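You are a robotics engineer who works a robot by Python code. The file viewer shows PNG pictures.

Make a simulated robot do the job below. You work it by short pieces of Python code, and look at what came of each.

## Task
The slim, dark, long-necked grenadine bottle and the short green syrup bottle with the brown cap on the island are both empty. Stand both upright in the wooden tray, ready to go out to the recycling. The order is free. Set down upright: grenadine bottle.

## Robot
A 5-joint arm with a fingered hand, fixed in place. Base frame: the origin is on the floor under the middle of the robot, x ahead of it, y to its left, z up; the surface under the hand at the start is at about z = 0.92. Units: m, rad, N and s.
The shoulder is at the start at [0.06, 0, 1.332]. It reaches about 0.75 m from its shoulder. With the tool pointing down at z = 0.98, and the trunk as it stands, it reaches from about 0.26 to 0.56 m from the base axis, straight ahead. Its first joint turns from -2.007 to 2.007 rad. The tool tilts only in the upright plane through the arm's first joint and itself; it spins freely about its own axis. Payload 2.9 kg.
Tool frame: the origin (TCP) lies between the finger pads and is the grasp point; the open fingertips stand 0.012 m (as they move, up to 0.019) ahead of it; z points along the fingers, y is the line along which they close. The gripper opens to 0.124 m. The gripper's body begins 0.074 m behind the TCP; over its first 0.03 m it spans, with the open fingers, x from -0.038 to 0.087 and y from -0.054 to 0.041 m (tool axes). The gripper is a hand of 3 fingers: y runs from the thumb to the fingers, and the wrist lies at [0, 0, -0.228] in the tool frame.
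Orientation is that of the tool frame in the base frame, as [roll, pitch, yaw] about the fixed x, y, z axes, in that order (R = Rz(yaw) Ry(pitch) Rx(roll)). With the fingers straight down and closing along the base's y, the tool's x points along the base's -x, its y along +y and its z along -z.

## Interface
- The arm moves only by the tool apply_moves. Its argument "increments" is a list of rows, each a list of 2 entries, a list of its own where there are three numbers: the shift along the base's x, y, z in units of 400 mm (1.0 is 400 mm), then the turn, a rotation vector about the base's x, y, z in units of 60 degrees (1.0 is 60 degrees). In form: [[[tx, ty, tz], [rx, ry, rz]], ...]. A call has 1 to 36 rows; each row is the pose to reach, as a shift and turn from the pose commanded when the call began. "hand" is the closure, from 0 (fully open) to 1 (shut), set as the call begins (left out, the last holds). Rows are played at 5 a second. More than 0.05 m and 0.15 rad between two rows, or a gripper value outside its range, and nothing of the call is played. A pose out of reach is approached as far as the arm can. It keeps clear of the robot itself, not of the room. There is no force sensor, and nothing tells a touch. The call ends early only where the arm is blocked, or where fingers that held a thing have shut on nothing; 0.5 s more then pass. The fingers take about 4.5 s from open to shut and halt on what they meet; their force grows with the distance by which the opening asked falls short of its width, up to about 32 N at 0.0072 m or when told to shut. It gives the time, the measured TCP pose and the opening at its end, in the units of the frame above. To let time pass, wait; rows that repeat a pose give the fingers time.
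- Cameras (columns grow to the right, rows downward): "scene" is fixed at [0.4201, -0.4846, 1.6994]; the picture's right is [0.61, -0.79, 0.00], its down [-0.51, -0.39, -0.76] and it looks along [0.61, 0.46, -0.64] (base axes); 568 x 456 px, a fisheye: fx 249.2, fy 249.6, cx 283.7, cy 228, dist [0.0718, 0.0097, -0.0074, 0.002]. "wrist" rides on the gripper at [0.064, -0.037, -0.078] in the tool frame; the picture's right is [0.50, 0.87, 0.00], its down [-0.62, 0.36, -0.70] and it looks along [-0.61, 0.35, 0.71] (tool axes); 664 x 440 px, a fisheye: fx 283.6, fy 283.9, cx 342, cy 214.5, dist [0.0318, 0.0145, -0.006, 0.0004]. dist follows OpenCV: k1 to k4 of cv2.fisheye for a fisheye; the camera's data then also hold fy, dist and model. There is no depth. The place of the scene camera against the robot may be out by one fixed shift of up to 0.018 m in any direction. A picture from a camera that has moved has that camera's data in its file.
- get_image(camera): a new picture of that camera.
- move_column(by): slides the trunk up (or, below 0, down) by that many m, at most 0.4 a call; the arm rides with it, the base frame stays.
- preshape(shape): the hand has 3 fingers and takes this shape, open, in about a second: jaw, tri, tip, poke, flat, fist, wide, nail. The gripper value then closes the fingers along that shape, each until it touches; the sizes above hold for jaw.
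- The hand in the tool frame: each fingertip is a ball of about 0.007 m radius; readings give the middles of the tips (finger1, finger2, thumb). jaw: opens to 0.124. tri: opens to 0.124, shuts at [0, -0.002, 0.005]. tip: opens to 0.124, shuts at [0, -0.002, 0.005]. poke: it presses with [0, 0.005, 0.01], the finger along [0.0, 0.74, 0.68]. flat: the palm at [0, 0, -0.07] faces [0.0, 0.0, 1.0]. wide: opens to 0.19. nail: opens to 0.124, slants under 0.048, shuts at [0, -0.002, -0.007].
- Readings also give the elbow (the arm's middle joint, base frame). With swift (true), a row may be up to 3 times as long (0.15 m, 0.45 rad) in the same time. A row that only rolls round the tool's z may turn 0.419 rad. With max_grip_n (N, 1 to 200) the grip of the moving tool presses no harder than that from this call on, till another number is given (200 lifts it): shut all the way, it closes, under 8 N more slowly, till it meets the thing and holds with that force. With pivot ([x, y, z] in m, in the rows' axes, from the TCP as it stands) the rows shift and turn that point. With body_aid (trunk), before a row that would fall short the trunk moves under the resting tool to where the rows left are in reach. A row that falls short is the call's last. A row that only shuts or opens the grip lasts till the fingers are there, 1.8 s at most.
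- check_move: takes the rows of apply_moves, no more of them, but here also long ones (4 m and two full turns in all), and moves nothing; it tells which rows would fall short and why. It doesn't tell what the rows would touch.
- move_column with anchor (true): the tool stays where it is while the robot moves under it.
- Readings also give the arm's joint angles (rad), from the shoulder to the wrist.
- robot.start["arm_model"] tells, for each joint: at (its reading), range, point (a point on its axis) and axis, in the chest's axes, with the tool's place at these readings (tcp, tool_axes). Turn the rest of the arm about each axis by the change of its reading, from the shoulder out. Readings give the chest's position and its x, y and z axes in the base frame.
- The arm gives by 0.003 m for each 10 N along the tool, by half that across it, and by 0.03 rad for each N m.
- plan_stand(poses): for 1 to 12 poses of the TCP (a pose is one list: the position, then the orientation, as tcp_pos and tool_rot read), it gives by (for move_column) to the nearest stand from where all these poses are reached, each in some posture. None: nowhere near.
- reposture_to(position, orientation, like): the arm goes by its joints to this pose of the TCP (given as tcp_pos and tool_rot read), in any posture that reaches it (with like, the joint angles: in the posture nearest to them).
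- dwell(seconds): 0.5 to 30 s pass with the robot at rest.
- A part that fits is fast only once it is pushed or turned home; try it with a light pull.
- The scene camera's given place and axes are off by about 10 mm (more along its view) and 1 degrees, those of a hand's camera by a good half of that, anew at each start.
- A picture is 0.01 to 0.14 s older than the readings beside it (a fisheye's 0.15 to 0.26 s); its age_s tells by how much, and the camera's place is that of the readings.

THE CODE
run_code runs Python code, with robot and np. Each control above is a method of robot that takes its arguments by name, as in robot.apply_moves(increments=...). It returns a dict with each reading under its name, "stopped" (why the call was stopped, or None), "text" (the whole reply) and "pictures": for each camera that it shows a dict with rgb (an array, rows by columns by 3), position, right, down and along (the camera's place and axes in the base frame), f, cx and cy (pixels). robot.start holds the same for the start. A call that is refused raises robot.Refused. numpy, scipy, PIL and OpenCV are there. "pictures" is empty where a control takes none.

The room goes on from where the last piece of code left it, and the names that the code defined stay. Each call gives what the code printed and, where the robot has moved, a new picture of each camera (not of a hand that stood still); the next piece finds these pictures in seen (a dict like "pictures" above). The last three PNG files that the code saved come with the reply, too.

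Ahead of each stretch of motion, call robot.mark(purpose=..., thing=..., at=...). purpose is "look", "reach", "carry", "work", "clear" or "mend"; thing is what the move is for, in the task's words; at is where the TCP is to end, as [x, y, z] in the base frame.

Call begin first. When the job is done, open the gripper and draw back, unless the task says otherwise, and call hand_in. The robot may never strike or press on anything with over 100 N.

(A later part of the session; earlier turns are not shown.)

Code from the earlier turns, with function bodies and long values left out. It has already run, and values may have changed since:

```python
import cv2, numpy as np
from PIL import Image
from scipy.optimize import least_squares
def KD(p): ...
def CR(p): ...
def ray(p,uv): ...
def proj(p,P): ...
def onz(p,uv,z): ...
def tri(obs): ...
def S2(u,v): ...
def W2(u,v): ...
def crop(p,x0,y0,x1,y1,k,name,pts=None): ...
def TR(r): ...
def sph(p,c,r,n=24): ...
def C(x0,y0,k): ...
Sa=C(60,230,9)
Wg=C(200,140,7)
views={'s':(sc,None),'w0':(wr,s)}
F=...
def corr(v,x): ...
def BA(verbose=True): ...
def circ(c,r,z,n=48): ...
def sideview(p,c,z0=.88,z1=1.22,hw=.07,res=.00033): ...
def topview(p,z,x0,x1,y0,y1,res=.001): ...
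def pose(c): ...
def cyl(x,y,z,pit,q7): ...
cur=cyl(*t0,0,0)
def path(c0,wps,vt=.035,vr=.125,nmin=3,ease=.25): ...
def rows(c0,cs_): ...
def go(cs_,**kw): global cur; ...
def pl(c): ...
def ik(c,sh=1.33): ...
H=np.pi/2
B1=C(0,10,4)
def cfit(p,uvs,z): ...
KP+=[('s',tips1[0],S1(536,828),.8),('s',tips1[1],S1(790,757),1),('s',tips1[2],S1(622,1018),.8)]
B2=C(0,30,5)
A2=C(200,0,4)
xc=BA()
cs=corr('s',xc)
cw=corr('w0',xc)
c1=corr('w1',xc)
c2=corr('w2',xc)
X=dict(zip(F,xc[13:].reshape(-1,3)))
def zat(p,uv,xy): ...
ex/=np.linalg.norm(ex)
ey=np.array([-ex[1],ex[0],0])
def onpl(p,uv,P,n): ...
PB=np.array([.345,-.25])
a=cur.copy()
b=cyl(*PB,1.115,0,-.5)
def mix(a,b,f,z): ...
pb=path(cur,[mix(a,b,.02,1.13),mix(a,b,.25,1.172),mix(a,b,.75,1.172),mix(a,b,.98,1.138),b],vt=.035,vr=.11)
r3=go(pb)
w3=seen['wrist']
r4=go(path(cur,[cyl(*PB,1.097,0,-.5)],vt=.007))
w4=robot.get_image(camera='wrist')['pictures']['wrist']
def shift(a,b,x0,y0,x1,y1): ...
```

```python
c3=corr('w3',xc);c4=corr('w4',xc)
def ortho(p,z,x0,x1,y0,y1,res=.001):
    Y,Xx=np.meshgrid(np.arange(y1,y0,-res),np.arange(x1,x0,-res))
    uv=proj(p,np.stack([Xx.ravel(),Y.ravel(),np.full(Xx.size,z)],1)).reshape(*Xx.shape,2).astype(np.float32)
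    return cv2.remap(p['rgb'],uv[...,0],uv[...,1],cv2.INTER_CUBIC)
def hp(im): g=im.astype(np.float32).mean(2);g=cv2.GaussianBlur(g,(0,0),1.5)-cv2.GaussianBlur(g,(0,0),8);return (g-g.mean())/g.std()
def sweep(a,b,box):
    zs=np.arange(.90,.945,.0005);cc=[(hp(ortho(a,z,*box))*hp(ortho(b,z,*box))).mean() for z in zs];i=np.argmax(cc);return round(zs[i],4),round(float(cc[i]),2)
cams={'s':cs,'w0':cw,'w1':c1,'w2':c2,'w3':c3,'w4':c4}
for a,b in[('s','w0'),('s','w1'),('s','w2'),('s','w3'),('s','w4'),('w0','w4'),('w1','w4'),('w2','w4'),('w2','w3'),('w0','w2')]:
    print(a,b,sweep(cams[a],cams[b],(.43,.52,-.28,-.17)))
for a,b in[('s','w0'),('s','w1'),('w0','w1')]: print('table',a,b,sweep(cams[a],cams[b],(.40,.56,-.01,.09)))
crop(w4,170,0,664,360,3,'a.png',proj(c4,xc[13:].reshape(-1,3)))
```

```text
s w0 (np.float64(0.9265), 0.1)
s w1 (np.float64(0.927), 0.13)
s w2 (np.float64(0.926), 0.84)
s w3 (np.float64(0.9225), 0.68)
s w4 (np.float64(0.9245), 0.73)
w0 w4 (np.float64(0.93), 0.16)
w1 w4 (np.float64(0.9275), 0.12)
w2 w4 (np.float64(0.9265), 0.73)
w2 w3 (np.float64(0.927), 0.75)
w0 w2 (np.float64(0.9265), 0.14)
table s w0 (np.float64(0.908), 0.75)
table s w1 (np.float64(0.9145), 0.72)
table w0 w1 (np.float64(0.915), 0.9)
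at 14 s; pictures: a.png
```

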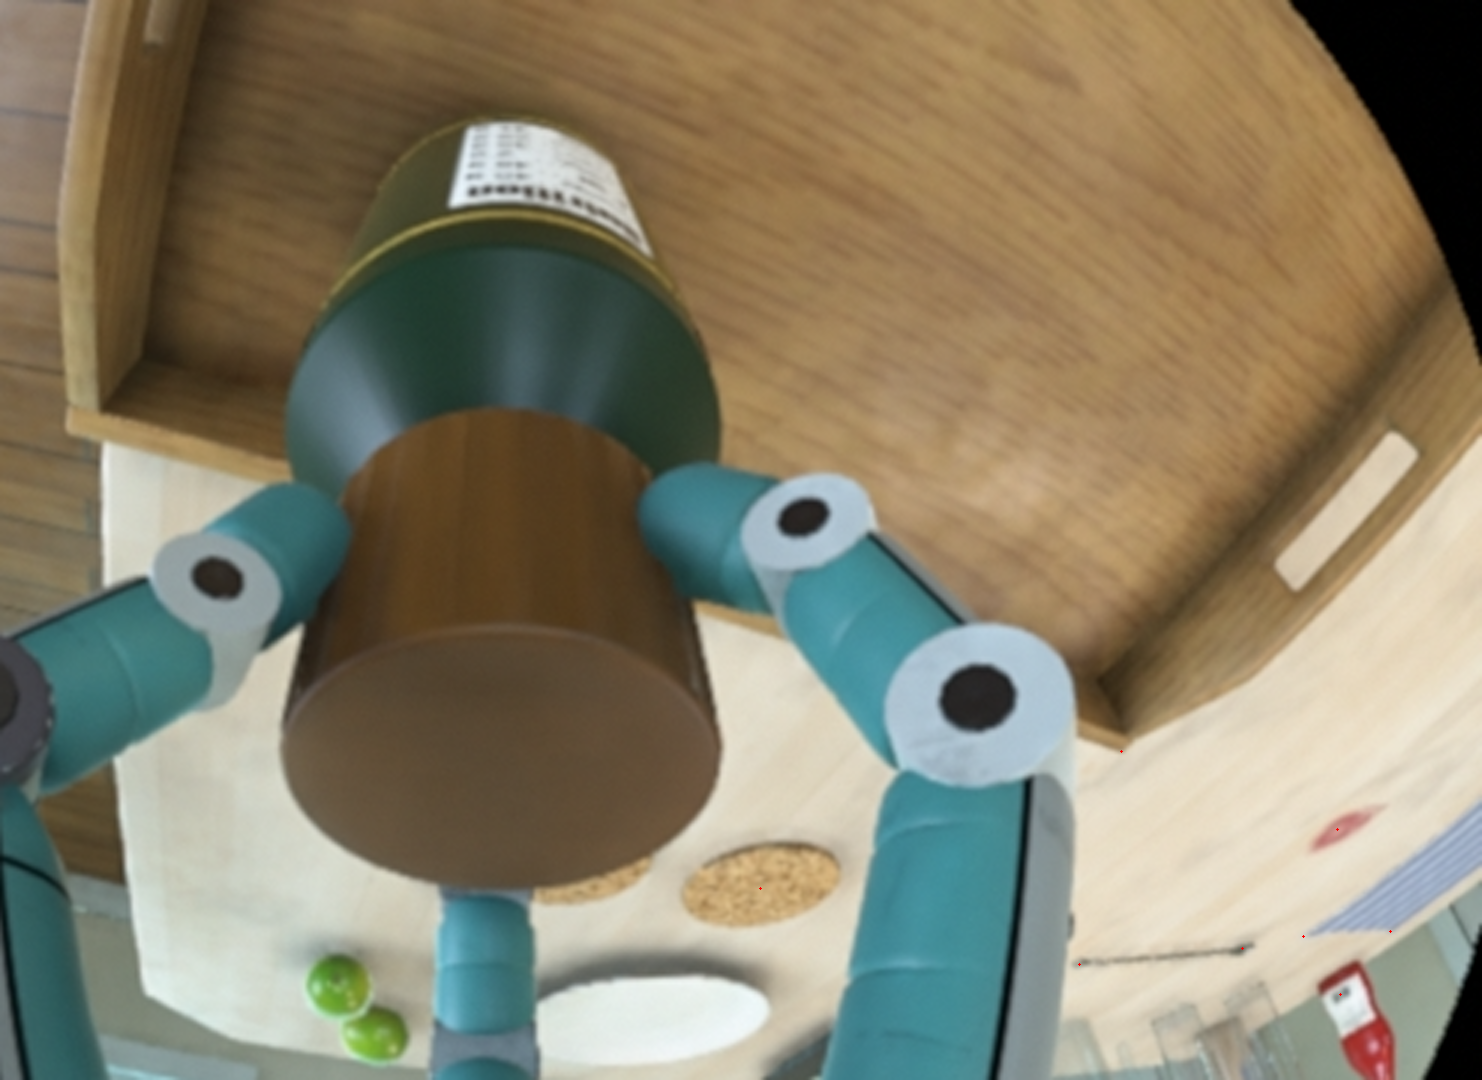

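```python
r5=go([cyl(*PB,1.094,0,-.5)])
w5=robot.get_image(camera='wrist')['pictures']['wrist'];views['w5']=(w5,r5)
print(shift(w4,w5,322,44,368,66),'floor',shift(w4,w5,450,60,560,140),'coaster',shift(w4,w5,395,275,455,315))
c5=corr('w5',xc);P=np.array([onz(c4,(505,100),.926),X['coaster']]);print(proj(c4,P+[0,0,.003])-proj(c4,P))
```

```text
t: 14.3
tcp_pos: [0.3445, -0.251, 1.0972]
tool_rot: [-3.14, 0.001, 1.356]
finger_gap: 0.0429
shape: jaw
fingertips: [[0.0248, 0.0143, 0.0034], [-0.0256, 0.0154, 0.0039], [0.0001, -0.0254, 0.0041]]
joint angles: [0.723, 0.833, 0.0, 1.791, 0.0, 0.52, -0.506]
elbow: [0.2397, -0.1598, 1.5065]
joints allow a turn about the tool's z of: [3.491, -2.443]
trunk travel left (down, up): [-0.873, 0.117]
chest position: [0.0013, 0.0002, 1.3319]
chest axes: [[1.0, 0.0, 0.0003], [0.0, 1.0, -0.0004], [-0.0003, 0.0004, 1.0]]
stopped None rows 1 cmd [ 0.345 -0.25   1.094] err [-0.0005 -0.001   0.0032] [-0.0006  0.0018  0.0053]
(array([-0.1953,  1.0592], dtype=float32), 0.9784142500944443) floor (array([-0.0079,  1.0845], dtype=float32), 0.9588246929707934) coaster (array([-0.0255,  0.6672], dtype=float32), 0.9729864608133537)
[[1.3749 1.2201]
 [0.2595 1.3866]]
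at 14 s; pictures: scene, wrist
```

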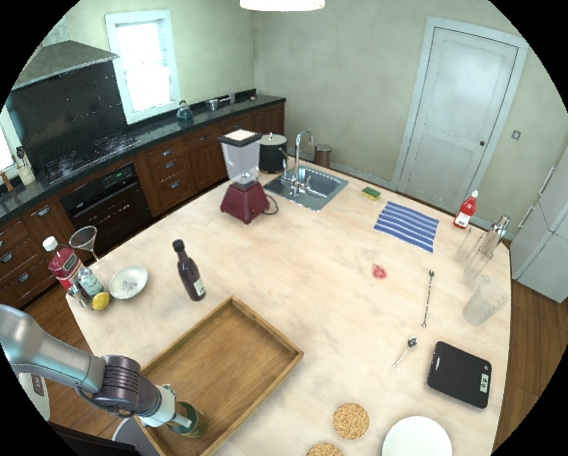

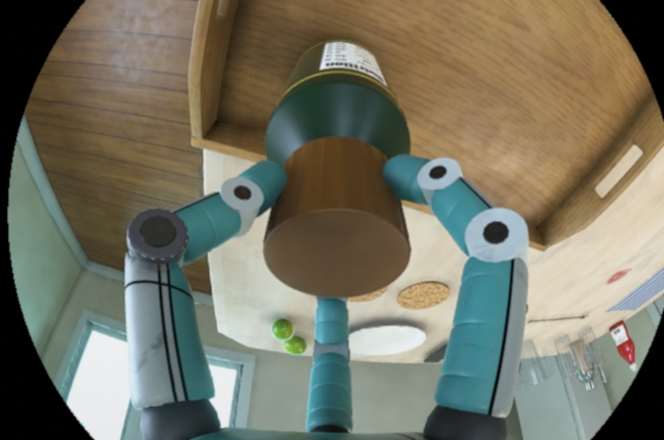

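```python
G=X['gren'][:2].copy();TZ=.915
Image.fromarray(np.hstack([sideview(p,G) for p in(cs,cw,c1,c2)])).save('a.png')
gy,gr=cyl(*G,0,0,0)[:2];yg=gy-.0142/gr
cpre=np.array([yg,.52,1.003,H,H]);cg=np.array([yg,gr-.002,.998,H,H])
def spheres(c):
    p,R=pose(c);S=[]
    for ang in(30,150,270):
        e=np.array([np.cos(np.radians(ang)),np.sin(np.radians(ang)),0])
        for r_,z_,rad in[(.069,.005,.008),(.063,-.016,.009),(.054,-.04,.011),(.042,-.06,.012)]: S.append((e*r_+[0,0,z_],rad))
    for z_ in(-.1,-.13,-.16,-.19): S.append((np.array([0,0,z_]),.042))
    S.append((np.array([0,0,-.228]),.048));S.append((np.array([.07,-.04,-.088]),.025))
    out=[(p+R.apply(q),rad) for q,rad in S]
    q=ik(c);e=np.radians(64.8)-(q[1]-.33);E=np.array([.06+.2957*np.cos(e)*np.cos(c[0]),.2957*np.cos(e)*np.sin(c[0]),1.33+.2957*np.sin(e)]);Wq=p+R.apply([0,0,-.228])
    out+=[(Wq+(E-Wq)*f,.06) for f in(.25,.5,.75,1)]
    return np.array([o[0] for o in out]),np.array([o[1] for o in out])
def dcyl(P,c,r,z1): return np.hypot(np.maximum(np.linalg.norm(P[:,:2]-c,axis=1)-r,0),np.maximum(P[:,2]-z1,0))
NL,FL,FR=X['trayNL'],X['trayFL'],X['trayFR'];NR=NL+FR-FL
rim=np.vstack([np.linspace(NL,FL,90),np.linspace(NR,FR,90),np.linspace(NL,NR,60)+[0,0,.02],np.linspace(FL,FR,60)+[0,0,.02]])
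def clear(cs_,gp=G):
    for c in cs_:
        P,rad=spheres(c)
        print(c,'green %.3f gren %.3f table %.3f rim %.3f q6 %.2f'%((np.minimum(dcyl(P,PB,.025,1.115),dcyl(P,PB,.037,1.065))-rad).min(),(np.minimum(dcyl(P,gp,.017,1.185),dcyl(P,gp,.033,1.11))-rad).min(),(P[:,2]-rad).min()-TZ,min((dcyl(P,q[:2],.005,q[2])-rad).min() for q in rim),ik(c)[3]))
y0,r0_=cur[:2]
wps=[[y0,r0_,1.135,0,-.5],[y0+.12,r0_+.02,1.172,.15,-.25],[-.2,.46,1.15,.75,.65],[yg-.03,.505,1.06,1.3,1.4],cpre]
pc=path(cur,wps,vt=.04,vr=.138,ease=.15)
clear(pc);print(len(pc),np.linalg.norm(np.array(rows(cur,pc))[:,1],axis=1)*np.pi/3)
print(robot.check_move(increments=rows(cur,list(pc)+[cg]))['text'])
```

```text
[-0.7201  0.3791  1.1002  0.     -0.5   ] green 0.027 gren 0.334 table 0.172 rim 0.113 q6 0.53
[-0.7201  0.3791  1.1187  0.     -0.5   ] green 0.034 gren 0.334 table 0.191 rim 0.130 q6 0.58
[-0.7059  0.3815  1.1478  0.0171 -0.4709] green 0.040 gren 0.330 table 0.219 rim 0.159 q6 0.64
[-0.6319  0.3939  1.169   0.1087 -0.3173] green 0.041 gren 0.305 table 0.234 rim 0.182 q6 0.58
[-0.5567  0.406   1.1717  0.2089 -0.1566] green 0.044 gren 0.277 table 0.230 rim 0.191 q6 0.45
[-0.4851  0.417   1.1699  0.3087 -0.0016] green 0.063 gren 0.250 table 0.221 rim 0.199 q6 0.29
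[-0.4166  0.4273  1.167   0.4073  0.1483] green 0.089 gren 0.225 table 0.212 rim 0.195 q6 0.13
[-0.3517  0.437   1.1632  0.5042  0.293 ] green 0.101 gren 0.202 table 0.204 rim 0.175 q6 -0.04
[-0.2907  0.4461  1.1586  0.599   0.4324] green 0.116 gren 0.181 table 0.196 rim 0.158 q6 -0.22
[-0.2339  0.4547  1.1535  0.6918  0.5666] green 0.132 gren 0.160 table 0.190 rim 0.147 q6 -0.40
[-0.1814  0.4629  1.1477  0.7821  0.6964] green 0.148 gren 0.140 table 0.184 rim 0.140 q6 -0.57
[-0.1286  0.4706  1.139   0.8676  0.8262] green 0.165 gren 0.121 table 0.177 rim 0.136 q6 -0.75
[-0.0766  0.4779  1.1272  0.9495  0.9545] green 0.184 gren 0.095 table 0.169 rim 0.136 q6 -0.92
[-0.0276  0.4848  1.1129  1.0304  1.0785] green 0.195 gren 0.074 table 0.156 rim 0.115 q6 -1.08
[0.0159 0.4916 1.0967 1.1135 1.1958] green 0.196 gren 0.061 table 0.133 rim 0.089 q6 -1.23
[0.0516 0.4982 1.0789 1.202  1.3038] green 0.196 gren 0.053 table 0.109 rim 0.066 q6 -1.36
[0.0765 0.5049 1.0602 1.2991 1.3992] green 0.193 gren 0.044 table 0.085 rim 0.050 q6 -1.49
[0.0931 0.5114 1.0388 1.4062 1.4789] green 0.189 gren 0.041 table 0.059 rim 0.043 q6 -1.59
[0.1025 0.5162 1.0193 1.4965 1.5327] green 0.184 gren 0.040 table 0.038 rim 0.046 q6 -1.64
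[0.106  0.5191 1.0071 1.5523 1.5617] green 0.184 gren 0.040 table 0.025 rim 0.029 q6 -1.66
[0.1067 0.52   1.003  1.5708 1.5708] green 0.184 gren 0.041 table 0.020 rim 0.024 q6 -1.66
21 [0.     0.     0.0227 0.144  0.2756 0.4052 0.5322 0.6563 0.7773 0.8955
 1.0108 1.1216 1.2282 1.3324 1.4362 1.5416 1.6505 1.7607 1.8477 1.8999
 1.9172]
every row is in reach
fingertips at the last pose, as now bent (base frame): [[0.651, 0.048, 1.024], [0.651, 0.047, 0.974], [0.646, 0.087, 0.999]]
at 14 s; pictures: scene, wrist, a.png
```

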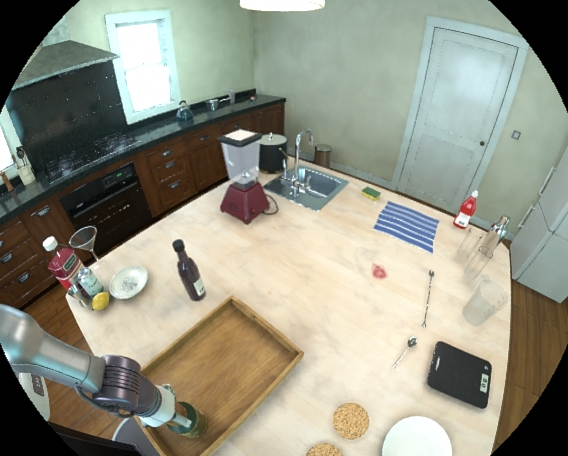

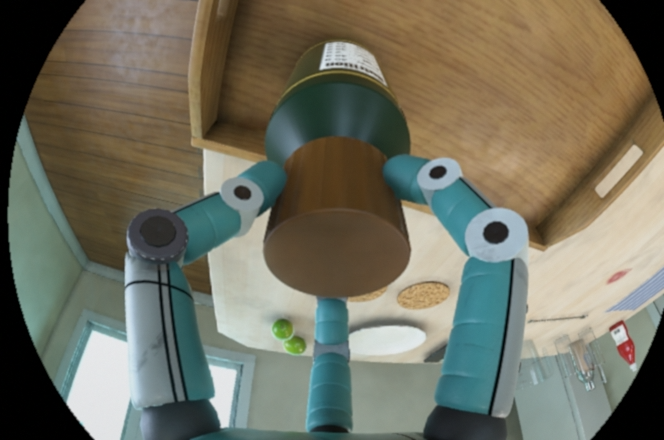

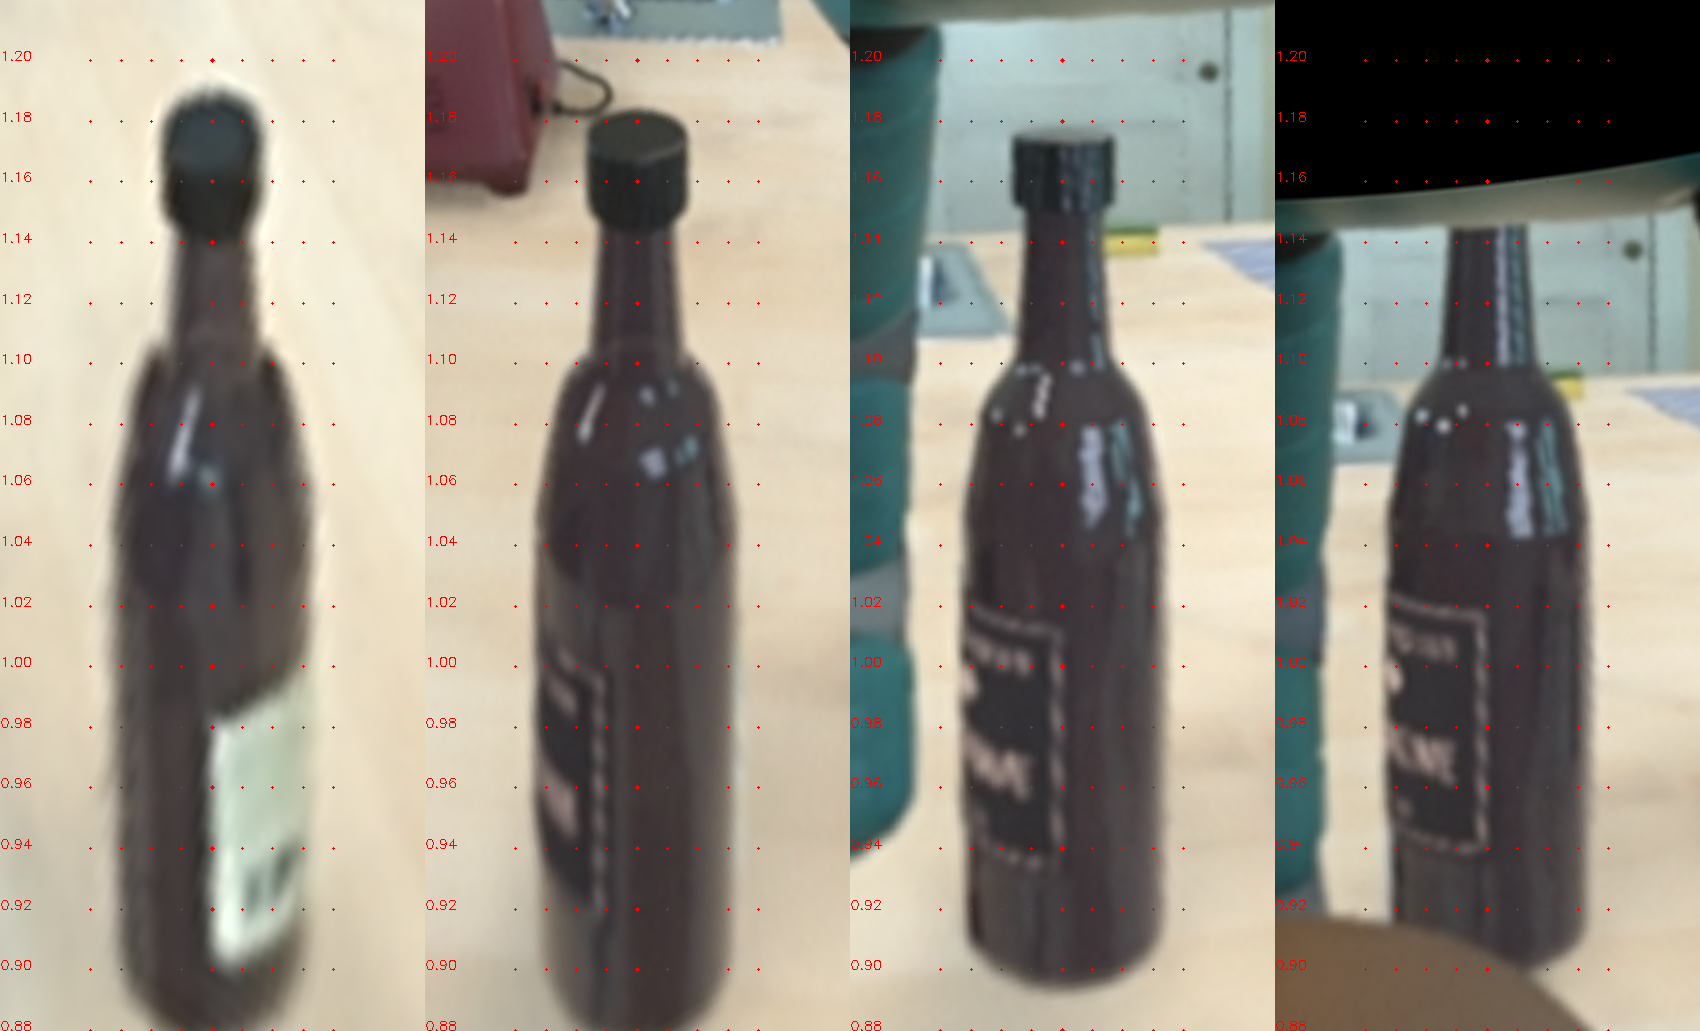

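```python
robot.mark(purpose='clear',thing='green syrup bottle',at=[.345,-.25,1.155])
r=go([cur],hand=.35)
assert r['finger_gap']>.065
r6=go(path(cur,[[y0,r0_,1.155,0,-.5]],vt=.03),hand=0)
assert r6['stopped'] is None
pc=path(cur,[[y0+.12,r0_+.02,1.168,.15,-.25],[-.2,.46,1.15,.75,.65],[yg-.03,.505,1.06,1.3,1.4],cpre+[0,0,.003,0,0]],vt=.035,vr=.135,ease=.18)
ck=robot.check_move(increments=rows(cur,pc))['text'];print(ck)
assert ck.startswith('every')
robot.mark(purpose='reach',thing='grenadine bottle',at=pose(cg)[0].tolist())
r7=go(pc)
```

```text
t: 15.5
tcp_pos: [0.3458, -0.2506, 1.0953]
tool_rot: [-3.138, 0.001, 1.356]
finger_gap: 0.0793
shape: jaw
fingertips: [[0.0415, 0.0226, 0.0045], [-0.041, 0.0245, 0.0045], [0.0005, -0.0464, 0.0056]]
joint angles: [0.723, 0.836, 0.0, 1.792, 0.0, 0.515, -0.506]
elbow: [0.2409, -0.1603, 1.5019]
joints allow a turn about the tool's z of: [3.491, -2.443]
trunk travel left (down, up): [-0.873, 0.117]
chest position: [0.0006, 0.0003, 1.3324]
chest axes: [[1.0, 0.0, -0.0004], [0.0, 1.0, 0.0], [0.0004, 0.0, 1.0]]
stopped None rows 1 cmd [ 0.345 -0.25   1.094] err [ 0.0008 -0.0006  0.0013] [-0.0002  0.0037  0.0053]
t: 16.7
tcp_pos: [0.3438, -0.2504, 1.1556]
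tool_rot: [-3.138, 0.001, 1.356]
finger_gap: 0.1216
shape: jaw
fingertips: [[0.0603, 0.0338, 0.0051], [-0.059, 0.0339, 0.0044], [0.0, -0.0684, 0.0039]]
joint angles: [0.723, 0.681, 0.0, 1.78, 0.0, 0.681, -0.504]
elbow: [0.2181, -0.1377, 1.5396]
joints allow a turn about the tool's z of: [3.491, -2.443]
trunk travel left (down, up): [-0.873, 0.117]
chest position: [0.0006, 0.0003, 1.3324]
chest axes: [[1.0, 0.0, -0.0005], [0.0, 1.0, 0.0], [0.0005, 0.0, 1.0]]
stopped None rows 3 cmd [ 0.345 -0.25   1.155] err [-0.0012 -0.0004  0.0006] [-0.0002  0.0037  0.0053]
every row is in reach
fingertips at the last pose, as now bent (base frame): [[0.585, 0.021, 1.067], [0.585, 0.021, 0.948], [0.573, 0.123, 1.007]]
t: 21.5
tcp_pos: [0.5768, 0.0545, 1.0092]
tool_rot: [2.318, -1.569, 0.928]
finger_gap: 0.1216
shape: jaw
fingertips: [[0.0603, 0.0338, 0.0051], [-0.059, 0.0339, 0.0044], [0.0, -0.0684, 0.0039]]
joint angles: [-0.103, 1.787, 0.0, 1.452, 0.0, -1.669, 1.571]
elbow: [0.3411, 0.0277, 1.2389]
joints allow a turn about the tool's z of: [1.396, -4.538]
trunk travel left (down, up): [-0.873, 0.117]
chest position: [0.0003, 0.0014, 1.3323]
chest axes: [[1.0, 0.0, -0.001], [0.0, 1.0, -0.0013], [0.001, 0.0013, 1.0]]
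stopped None rows 20 cmd [0.577  0.0554 1.006 ] err [-0.0002 -0.0009  0.0032] [-0.0014  0.0011 -0.0023]
at 22 s; pictures: scene, wrist
```

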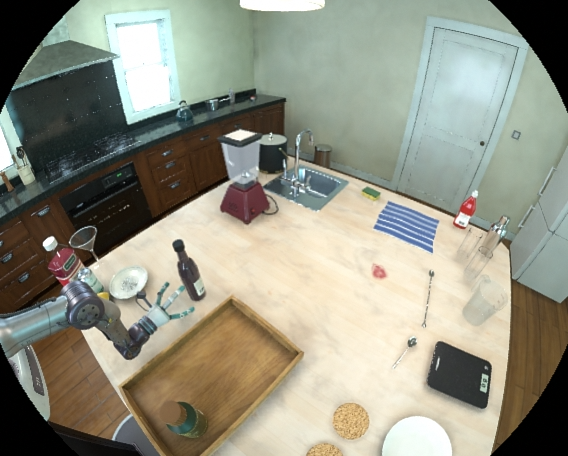

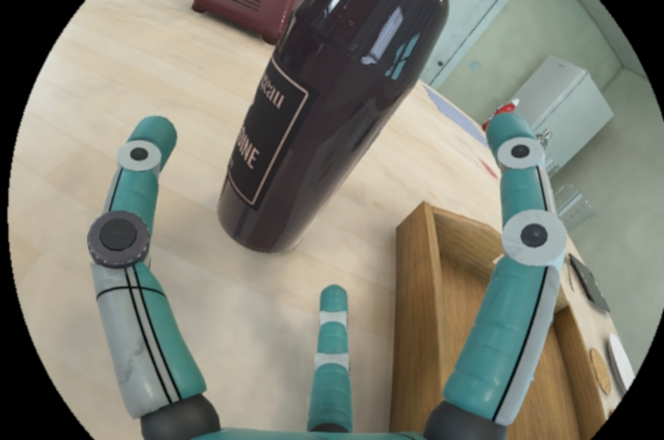

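```python
w7=seen['wrist'];s7=seen['scene'];views['w7']=(w7,r7);c7=corr('w7',xc)
pts=np.vstack([proj(c7,circ(G,.033,z,60)) for z in(.917,.95,1.0,1.045)]+[proj(c7,xc[13:].reshape(-1,3))])
crop(w7,190,0,480,270,5,'a.png',pts)
t7,R7=TR(r7);tips7=t7+np.array(r7['fingertips'])@R7.T
crop(s7,90,230,240,380,8,'b.png',np.vstack([sph(cs,c,.007) for c in tips7]))
Image.fromarray(sideview(c7,G)).save('c.png')
```

```text
at 22 s; pictures: a.png, b.png, c.png
```

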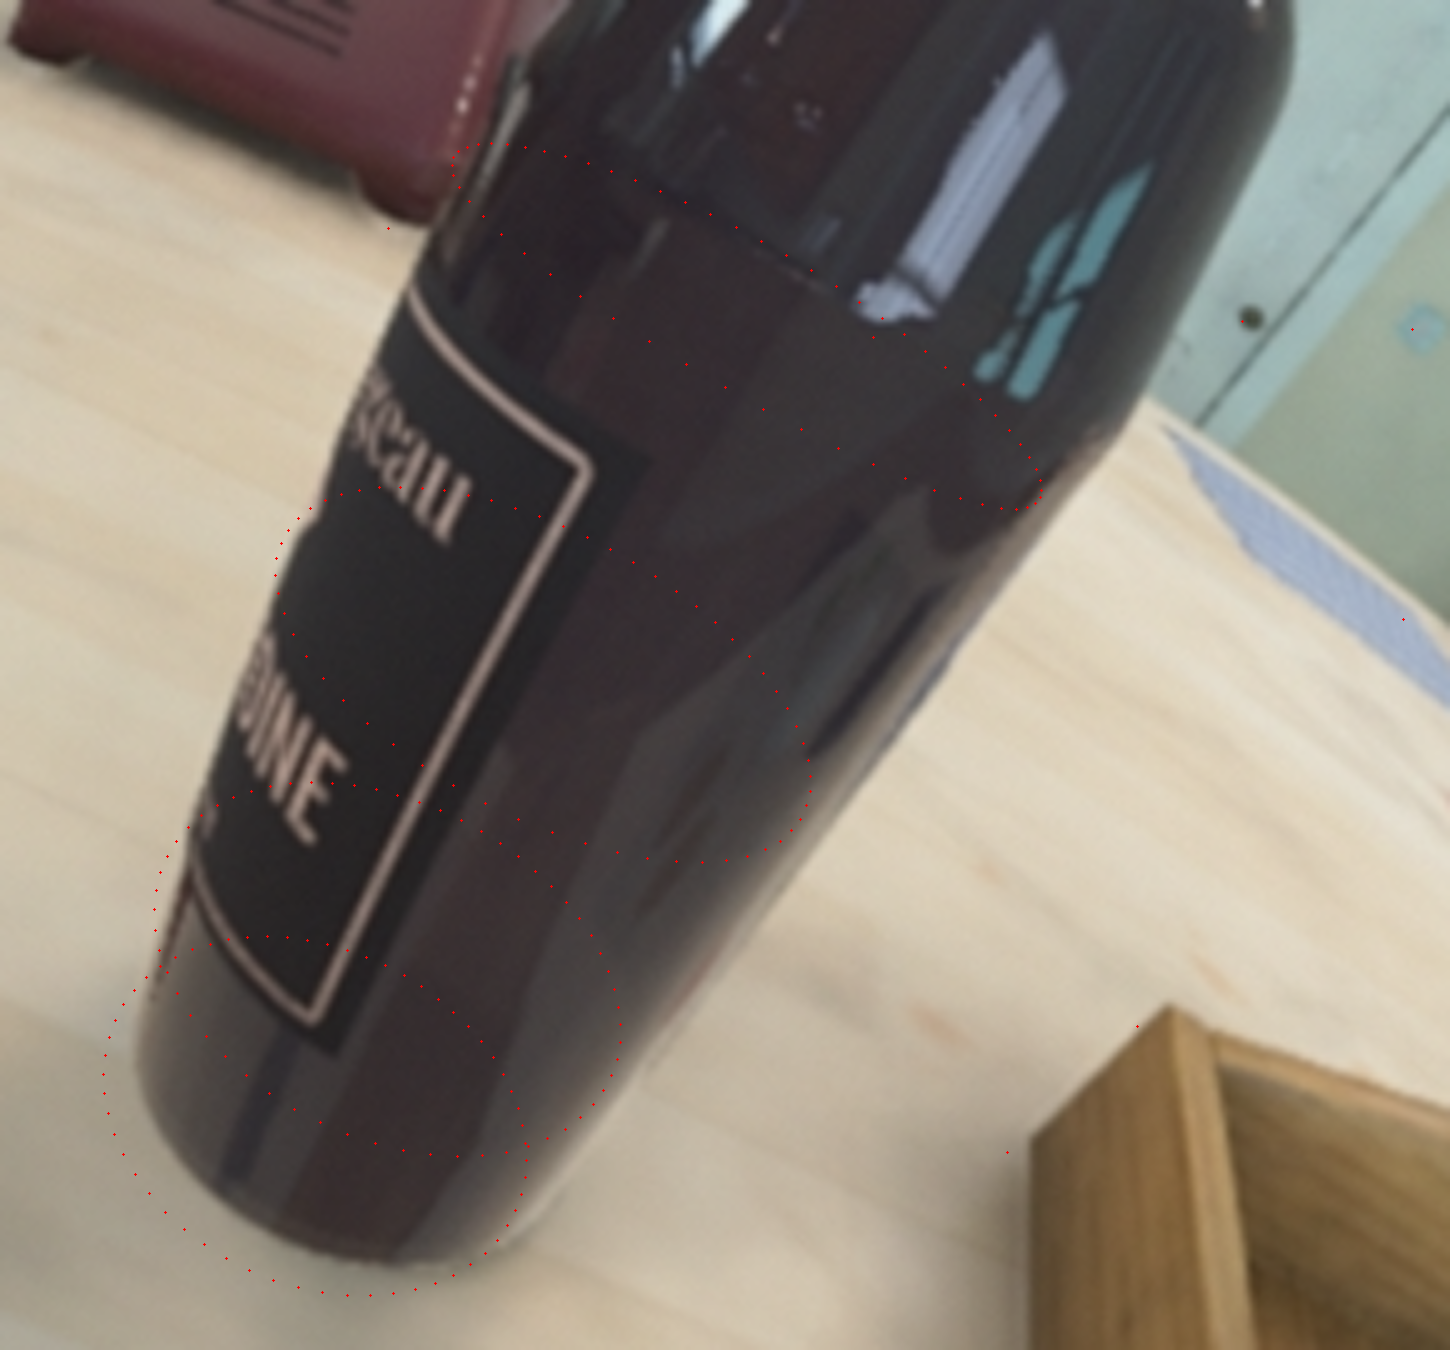

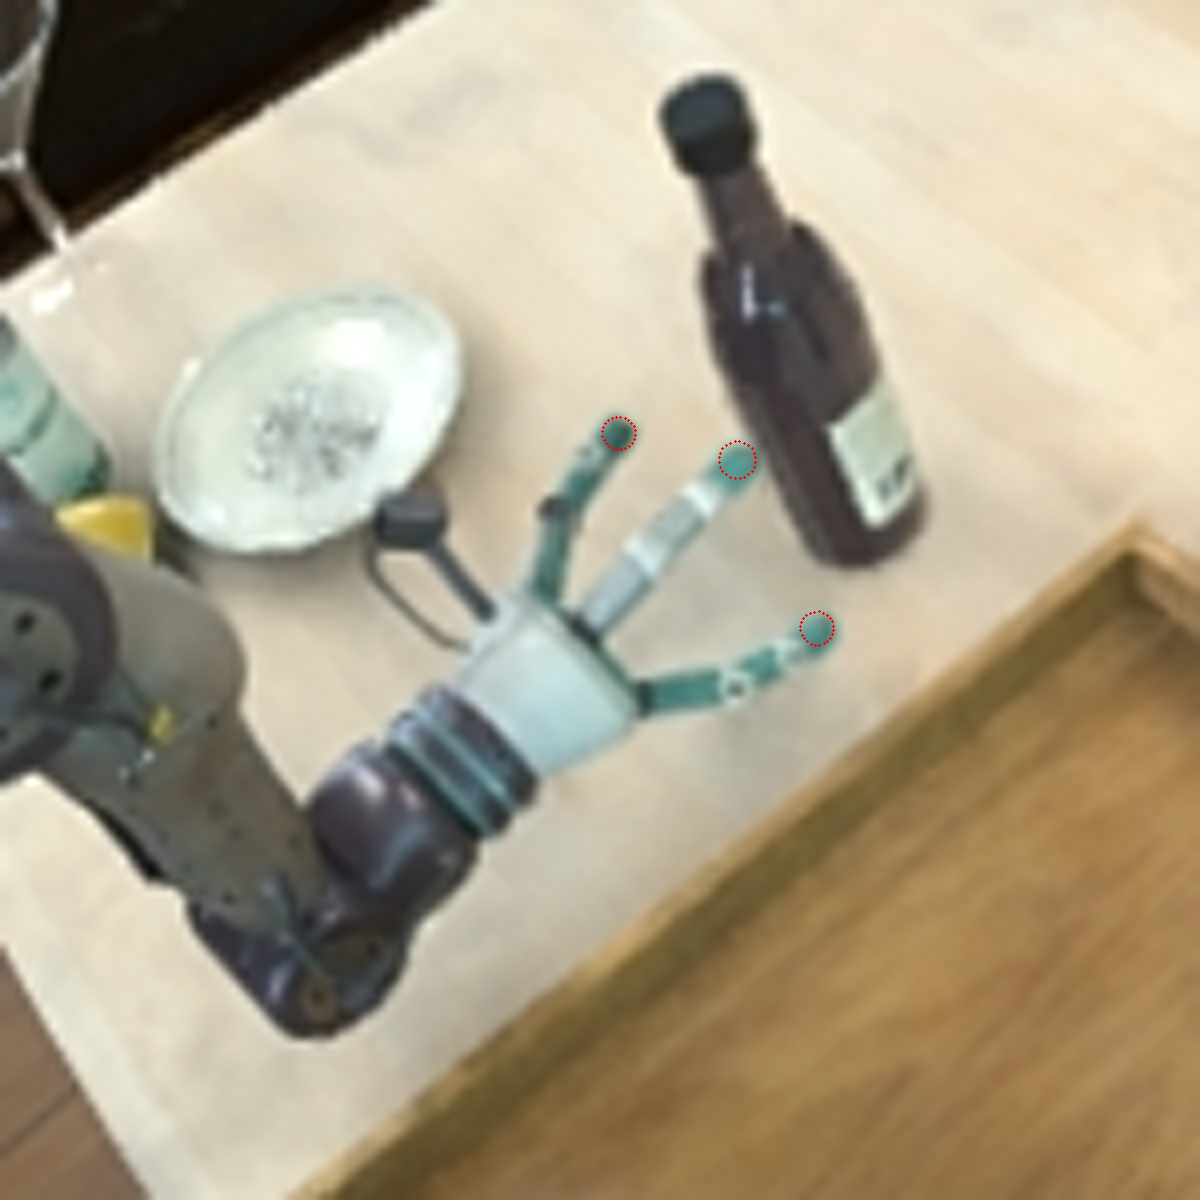

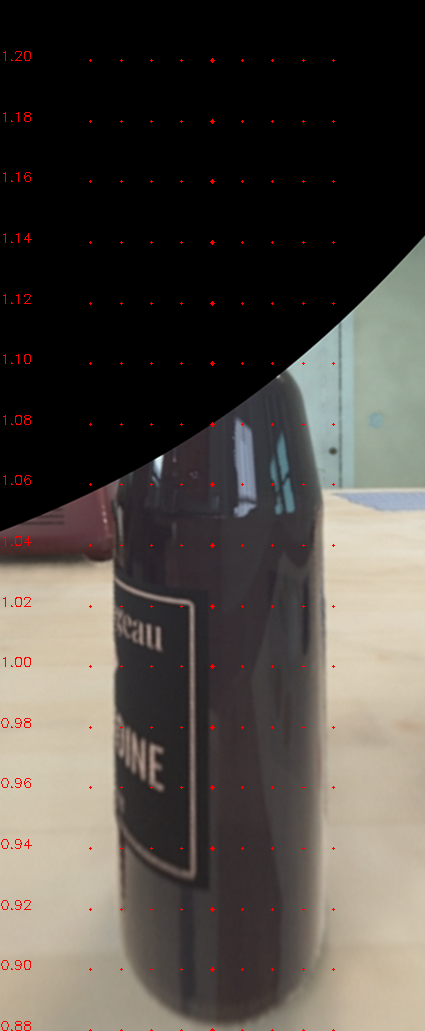

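```python
A7=C(190,0,5);S7=C(90,230,8);A4=C(170,0,3)
F['knob'][0].append(('w7',A7(1251,318),1));F['switch'][0].append(('w7',A7(1422,327),1))
F['trayFL'][0].append(('w7',A7(1170,1003),1.2));F['blfoot'][0].append(('w7',A7(410,222),1.5))
F.pop('trayFLb');F.pop('trayNLb')
F['labTop']=([('w7',A7(590,465),1.2),('w1',B1(1163,1174),1),('w0',Wg(460,405),1),('w2',A2(345,1213),99)],None)
F['labBot']=([('w7',A7(313,1025),1.2),('w1',B1(1177,1031),1),('w2',A2(345,1213),1)],None)
F['trayFR'][0].append(('w4',A4(1124,750),1));F['coaster'][0].append(('w4',A4(762,884),1));F['stain'][0].append(('w4',A4(1338,830),1))
KP+=[('s',tips7[0],S7(736,461),.7),('s',tips7[1],S7(817,629),.7),('s',tips7[2],S7(617,433),.7)]
xc=BA();X=dict(zip(F,xc[13:].reshape(-1,3)))
cs,cw,c1,c2,c7=[corr(v,xc) for v in('s','w0','w1','w2','w7')]
sil=[(c7,A7(385,335),1),(c7,A7(232,700),1),(c7,A7(160,945),1),(c7,A7(1040,535),-1),(c7,A7(850,795),-1),(c7,A7(690,1005),-1),
(cs,Sa(1105,455),1),(cs,Sa(1265,425),-1),(cw,Wg(268,385),-1),(cw,Wg(545,430),1),(c1,B1(1083,1140),-1),(c1,B1(1240,1150),1)]
def rs(x):
    o=[]
    for p,uv,sg in sil:
        d=ray(p,uv)[:2];d/=np.linalg.norm(d);v=x[:2]-p['position'][:2];o.append((abs(d[0]*v[1]-d[1]*v[0])-x[2]))
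    return np.array(o)
o=least_squares(rs,np.r_[G,.033]);print(o.x,o.fun)
print('in tool frame',(np.r_[o.x[:2],t7[2]]-t7)@R7)
```

```text
gren [0.6451 0.0754 1.1772] [ 0.3  0.3  0.1 -0.1  0.   0.4]
green [0.2949 0.1544 1.1062] [ 0.4  0.5 -0.1 -1.3  0.8  0.9]
lemontip [0.3111 0.3086 0.9445] [ 0.5  0.2  0.  -0.6  0.2  0.7  0.2 -0.1  0.1]
lemon [0.3515 0.3223 0.9428] [-0.1  0.2  0.1  0.  -0.   0.1 -0.2]
dish [0.4803 0.3269 0.92  ] [-0.1  0.6  0.4 -0.2 -0.1  1.2 -0.7]
trayFL [ 0.7085 -0.0518  0.963 ] [-0.5 -0.6 -1.3 -0.3  0.6  0.9  0.   0.8 -0.8  1. ]
trayFR [ 0.6919 -0.3576  0.9618] [-0.   0.   0.3 -0.3  0.4  0.5 -0.2  0.2]
stain [ 1.1527 -0.4193  0.9169] [ 0.5  0.2  0.6 -0.2  0.1 -0.1  0.1]
barspoon [ 1.2817 -0.6148  0.922 ] [ 0.  -0.2  0.  -0.2  0. ]
barend [ 1.0182 -0.6515  0.9213] [-0.2 -0.1 -0.3  0.  -0.2]
clothN [ 1.4127 -0.5944  0.9187] [-0.1 -0.1 -0.2  0.  -0.1]
clothF [ 1.7023 -0.579   0.9188] [-0.   0.  -0.   0.1 -0. ]
redtop [ 1.7443 -0.6903  1.1406] [0.1 0.4 0.1 0.3]
redlab [ 1.7126 -0.6929  0.9552] [-0.  -0.2 -0.  -0.2]
sinkN [ 1.3422 -0.0063  0.919 ] [-0.  -0.5 -0.1 -0.3  0.1 -0.2  0.1]
blfoot [1.0529 0.2036 0.92  ] [ 0.4 -0.2 -0.3 -0.4 -0.6 -0.1  0.4]
blvent [1.0479 0.2887 0.9843] [-0.1 -0.2 -0.  -0.1]
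icetop [1.5627 0.4799 1.1561] [-0.2 -0.3 -0.1 -0.2]
knob [ 3.5237 -0.837   0.9799] [ 0.1  0.3 -0.1 -0.1  0.3  0.2  0.  -0.2]
switch [ 3.5547 -1.1509  1.1981] [ 0.1  0.4 -0.1  0.1 -0.1 -0.4]
corner [0.2237 0.5069 0.9166] [-0.5  0.3  0.1 -0.7  0.1  0.6 -0.1]
trayNL [ 0.2492 -0.0259  0.961 ] [-0.5  0.6  0.1  0.2  0.   0. ]
coaster [ 0.6113 -0.5726  0.9204] [-0.3 -0.3  0.5 -0.2 -0.  -0.1 -0.3  1.  -0.5]
labTop [0.6117 0.0835 1.0329] [-0.3  0.1 -0.2  1.4 -0.3 -0.4 -0.1  0.4]
labBot [0.612  0.083  0.9624] [ 0.  -0.1  0.5 -0.5 -0.6  0.2]
s [ 1.  -0.2] s [-1.2  0.3] s [-0.1 -1.8] w0 [-1.1 -0.4] w0 [ 0.3 -2.3] w0 [ 1.1 -1.3] s [-0.2  0.4] s [-0.2 -0.3] s [-0.1 -0.1] s [0.1 0. ] s [ 0.1 -0.1] s [-0.2  0. ] s [0.1 0.3] 
 [ 0.0114  0.0133 -0.0298 -0.0164 -0.0002 -0.0044  0.003   0.0022  0.0042
 -0.0026 -0.0024 -0.0026  0.9169] 
 [0.0029 0.0036 0.0025 0.0043 0.0028 0.0029 0.0007 0.0006 0.0009 0.0013
 0.0013 0.0019 0.0021 0.0022 0.0009 0.0014 0.0008 0.0008 0.0014]
[0.6458 0.0756 0.0329] [ 0.0008  0.0011 -0.0006  0.0011  0.0016  0.0012 -0.0034 -0.0019 -0.0015
  0.0012  0.0002  0.0003]
in tool frame [ 0.0001 -0.0138  0.0708]
at 22 s; pictures: none, as the robot has not moved
```

```python
G=o.x[:2].copy()
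cg=np.array([yg-.001,.5895,.997,H,H])
r=go(path(cur,[cg],vt=.02))
assert r['stopped'] is None
t,Rm=TR(r);off=(np.r_[G,t[2]]-t)@Rm;print('in tool',off)
w8a=robot.get_image(camera='wrist')['pictures']['wrist'];r8a=r
assert abs(off[1]+.014)<.004 and abs(off[2]-.002)<.005
r8=go([cur],hand=1,max_grip_n=20)
```

```text
t: 23.0
tcp_pos: [0.6468, 0.0606, 0.9991]
tool_rot: [-1.221, -1.571, -1.82]
finger_gap: 0.1216
shape: jaw
fingertips: [[0.0603, 0.0338, 0.0051], [-0.059, 0.0339, 0.0044], [0.0, -0.0684, 0.0039]]
joint angles: [-0.101, 1.888, 0.0, 0.983, 0.0, -1.302, 1.571]
elbow: [0.3293, 0.0269, 1.2101]
joints allow a turn about the tool's z of: [1.396, -4.538]
trunk travel left (down, up): [-0.873, 0.117]
chest position: [0.0005, 0.0014, 1.3323]
chest axes: [[1.0, 0.0, -0.0011], [0.0, 1.0, -0.0013], [0.0011, 0.0013, 1.0]]
stopped None rows 5 cmd [0.6462 0.0622 0.997 ] err [ 0.0006 -0.0016  0.0021] [-0.0002  0.     -0.0051]
in tool [ 0.     -0.015   0.0005]
t: 25.8
tcp_pos: [0.6468, 0.0606, 0.9987]
tool_rot: [2.165, -1.569, 1.077]
finger_gap: 0.0692
shape: jaw
fingertips: [[0.0273, 0.0165, 0.0034], [-0.0284, 0.0161, 0.005], [-0.0003, -0.0558, 0.0045]]
joint angles: [-0.101, 1.892, 0.0, 0.981, 0.0, -1.302, 1.571]
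elbow: [0.3262, 0.0269, 1.2101]
joints allow a turn about the tool's z of: [1.396, -4.538]
trunk travel left (down, up): [-0.873, 0.117]
chest position: [0.0006, 0.0009, 1.3323]
chest axes: [[1.0, 0.0, -0.0012], [0.0, 1.0, -0.0009], [0.0012, 0.0009, 1.0]]
stopped None rows 1 cmd [0.6462 0.0622 0.997 ] err [ 0.0006 -0.0016  0.0017] [-0.0016  0.0008 -0.0053]
at 26 s; pictures: scene, wrist
```

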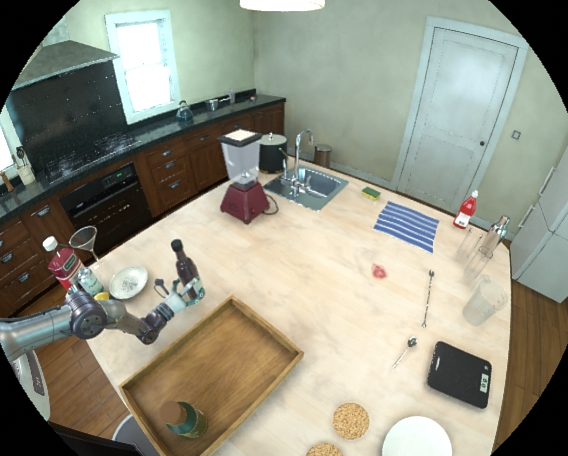

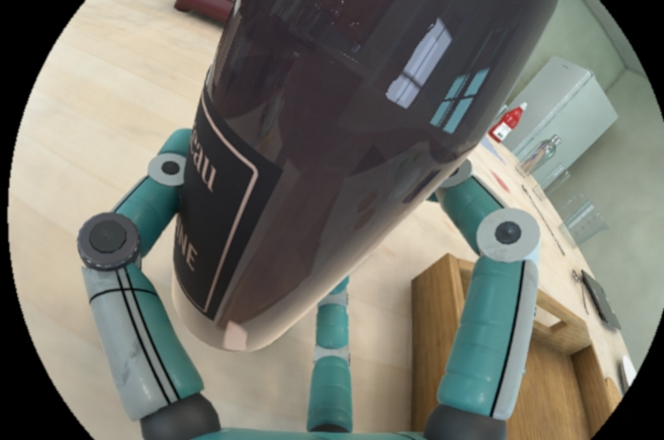

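```python
w8=seen['wrist'];s8=seen['scene'];views['w8']=(w8,r8);c8=corr('w8',xc)
def scn(p): q=dict(cs);q['rgb']=p['rgb'];return q
t8,R8=TR(r8);G8=(t8+R8@[0,-.0198,.0005])[:2];print(G8)
Image.fromarray(np.hstack([sideview(cs,G),sideview(scn(s8),G8),sideview(c8,G8)])).save('a.png')
crop(w8,130,0,600,380,3,'b.png',np.vstack([proj(c8,circ(G8,.033,z,60)) for z in(.92,.95,1.0,1.045)]))
```

```text
[0.6453 0.0804]
at 26 s; pictures: a.png, b.png
```

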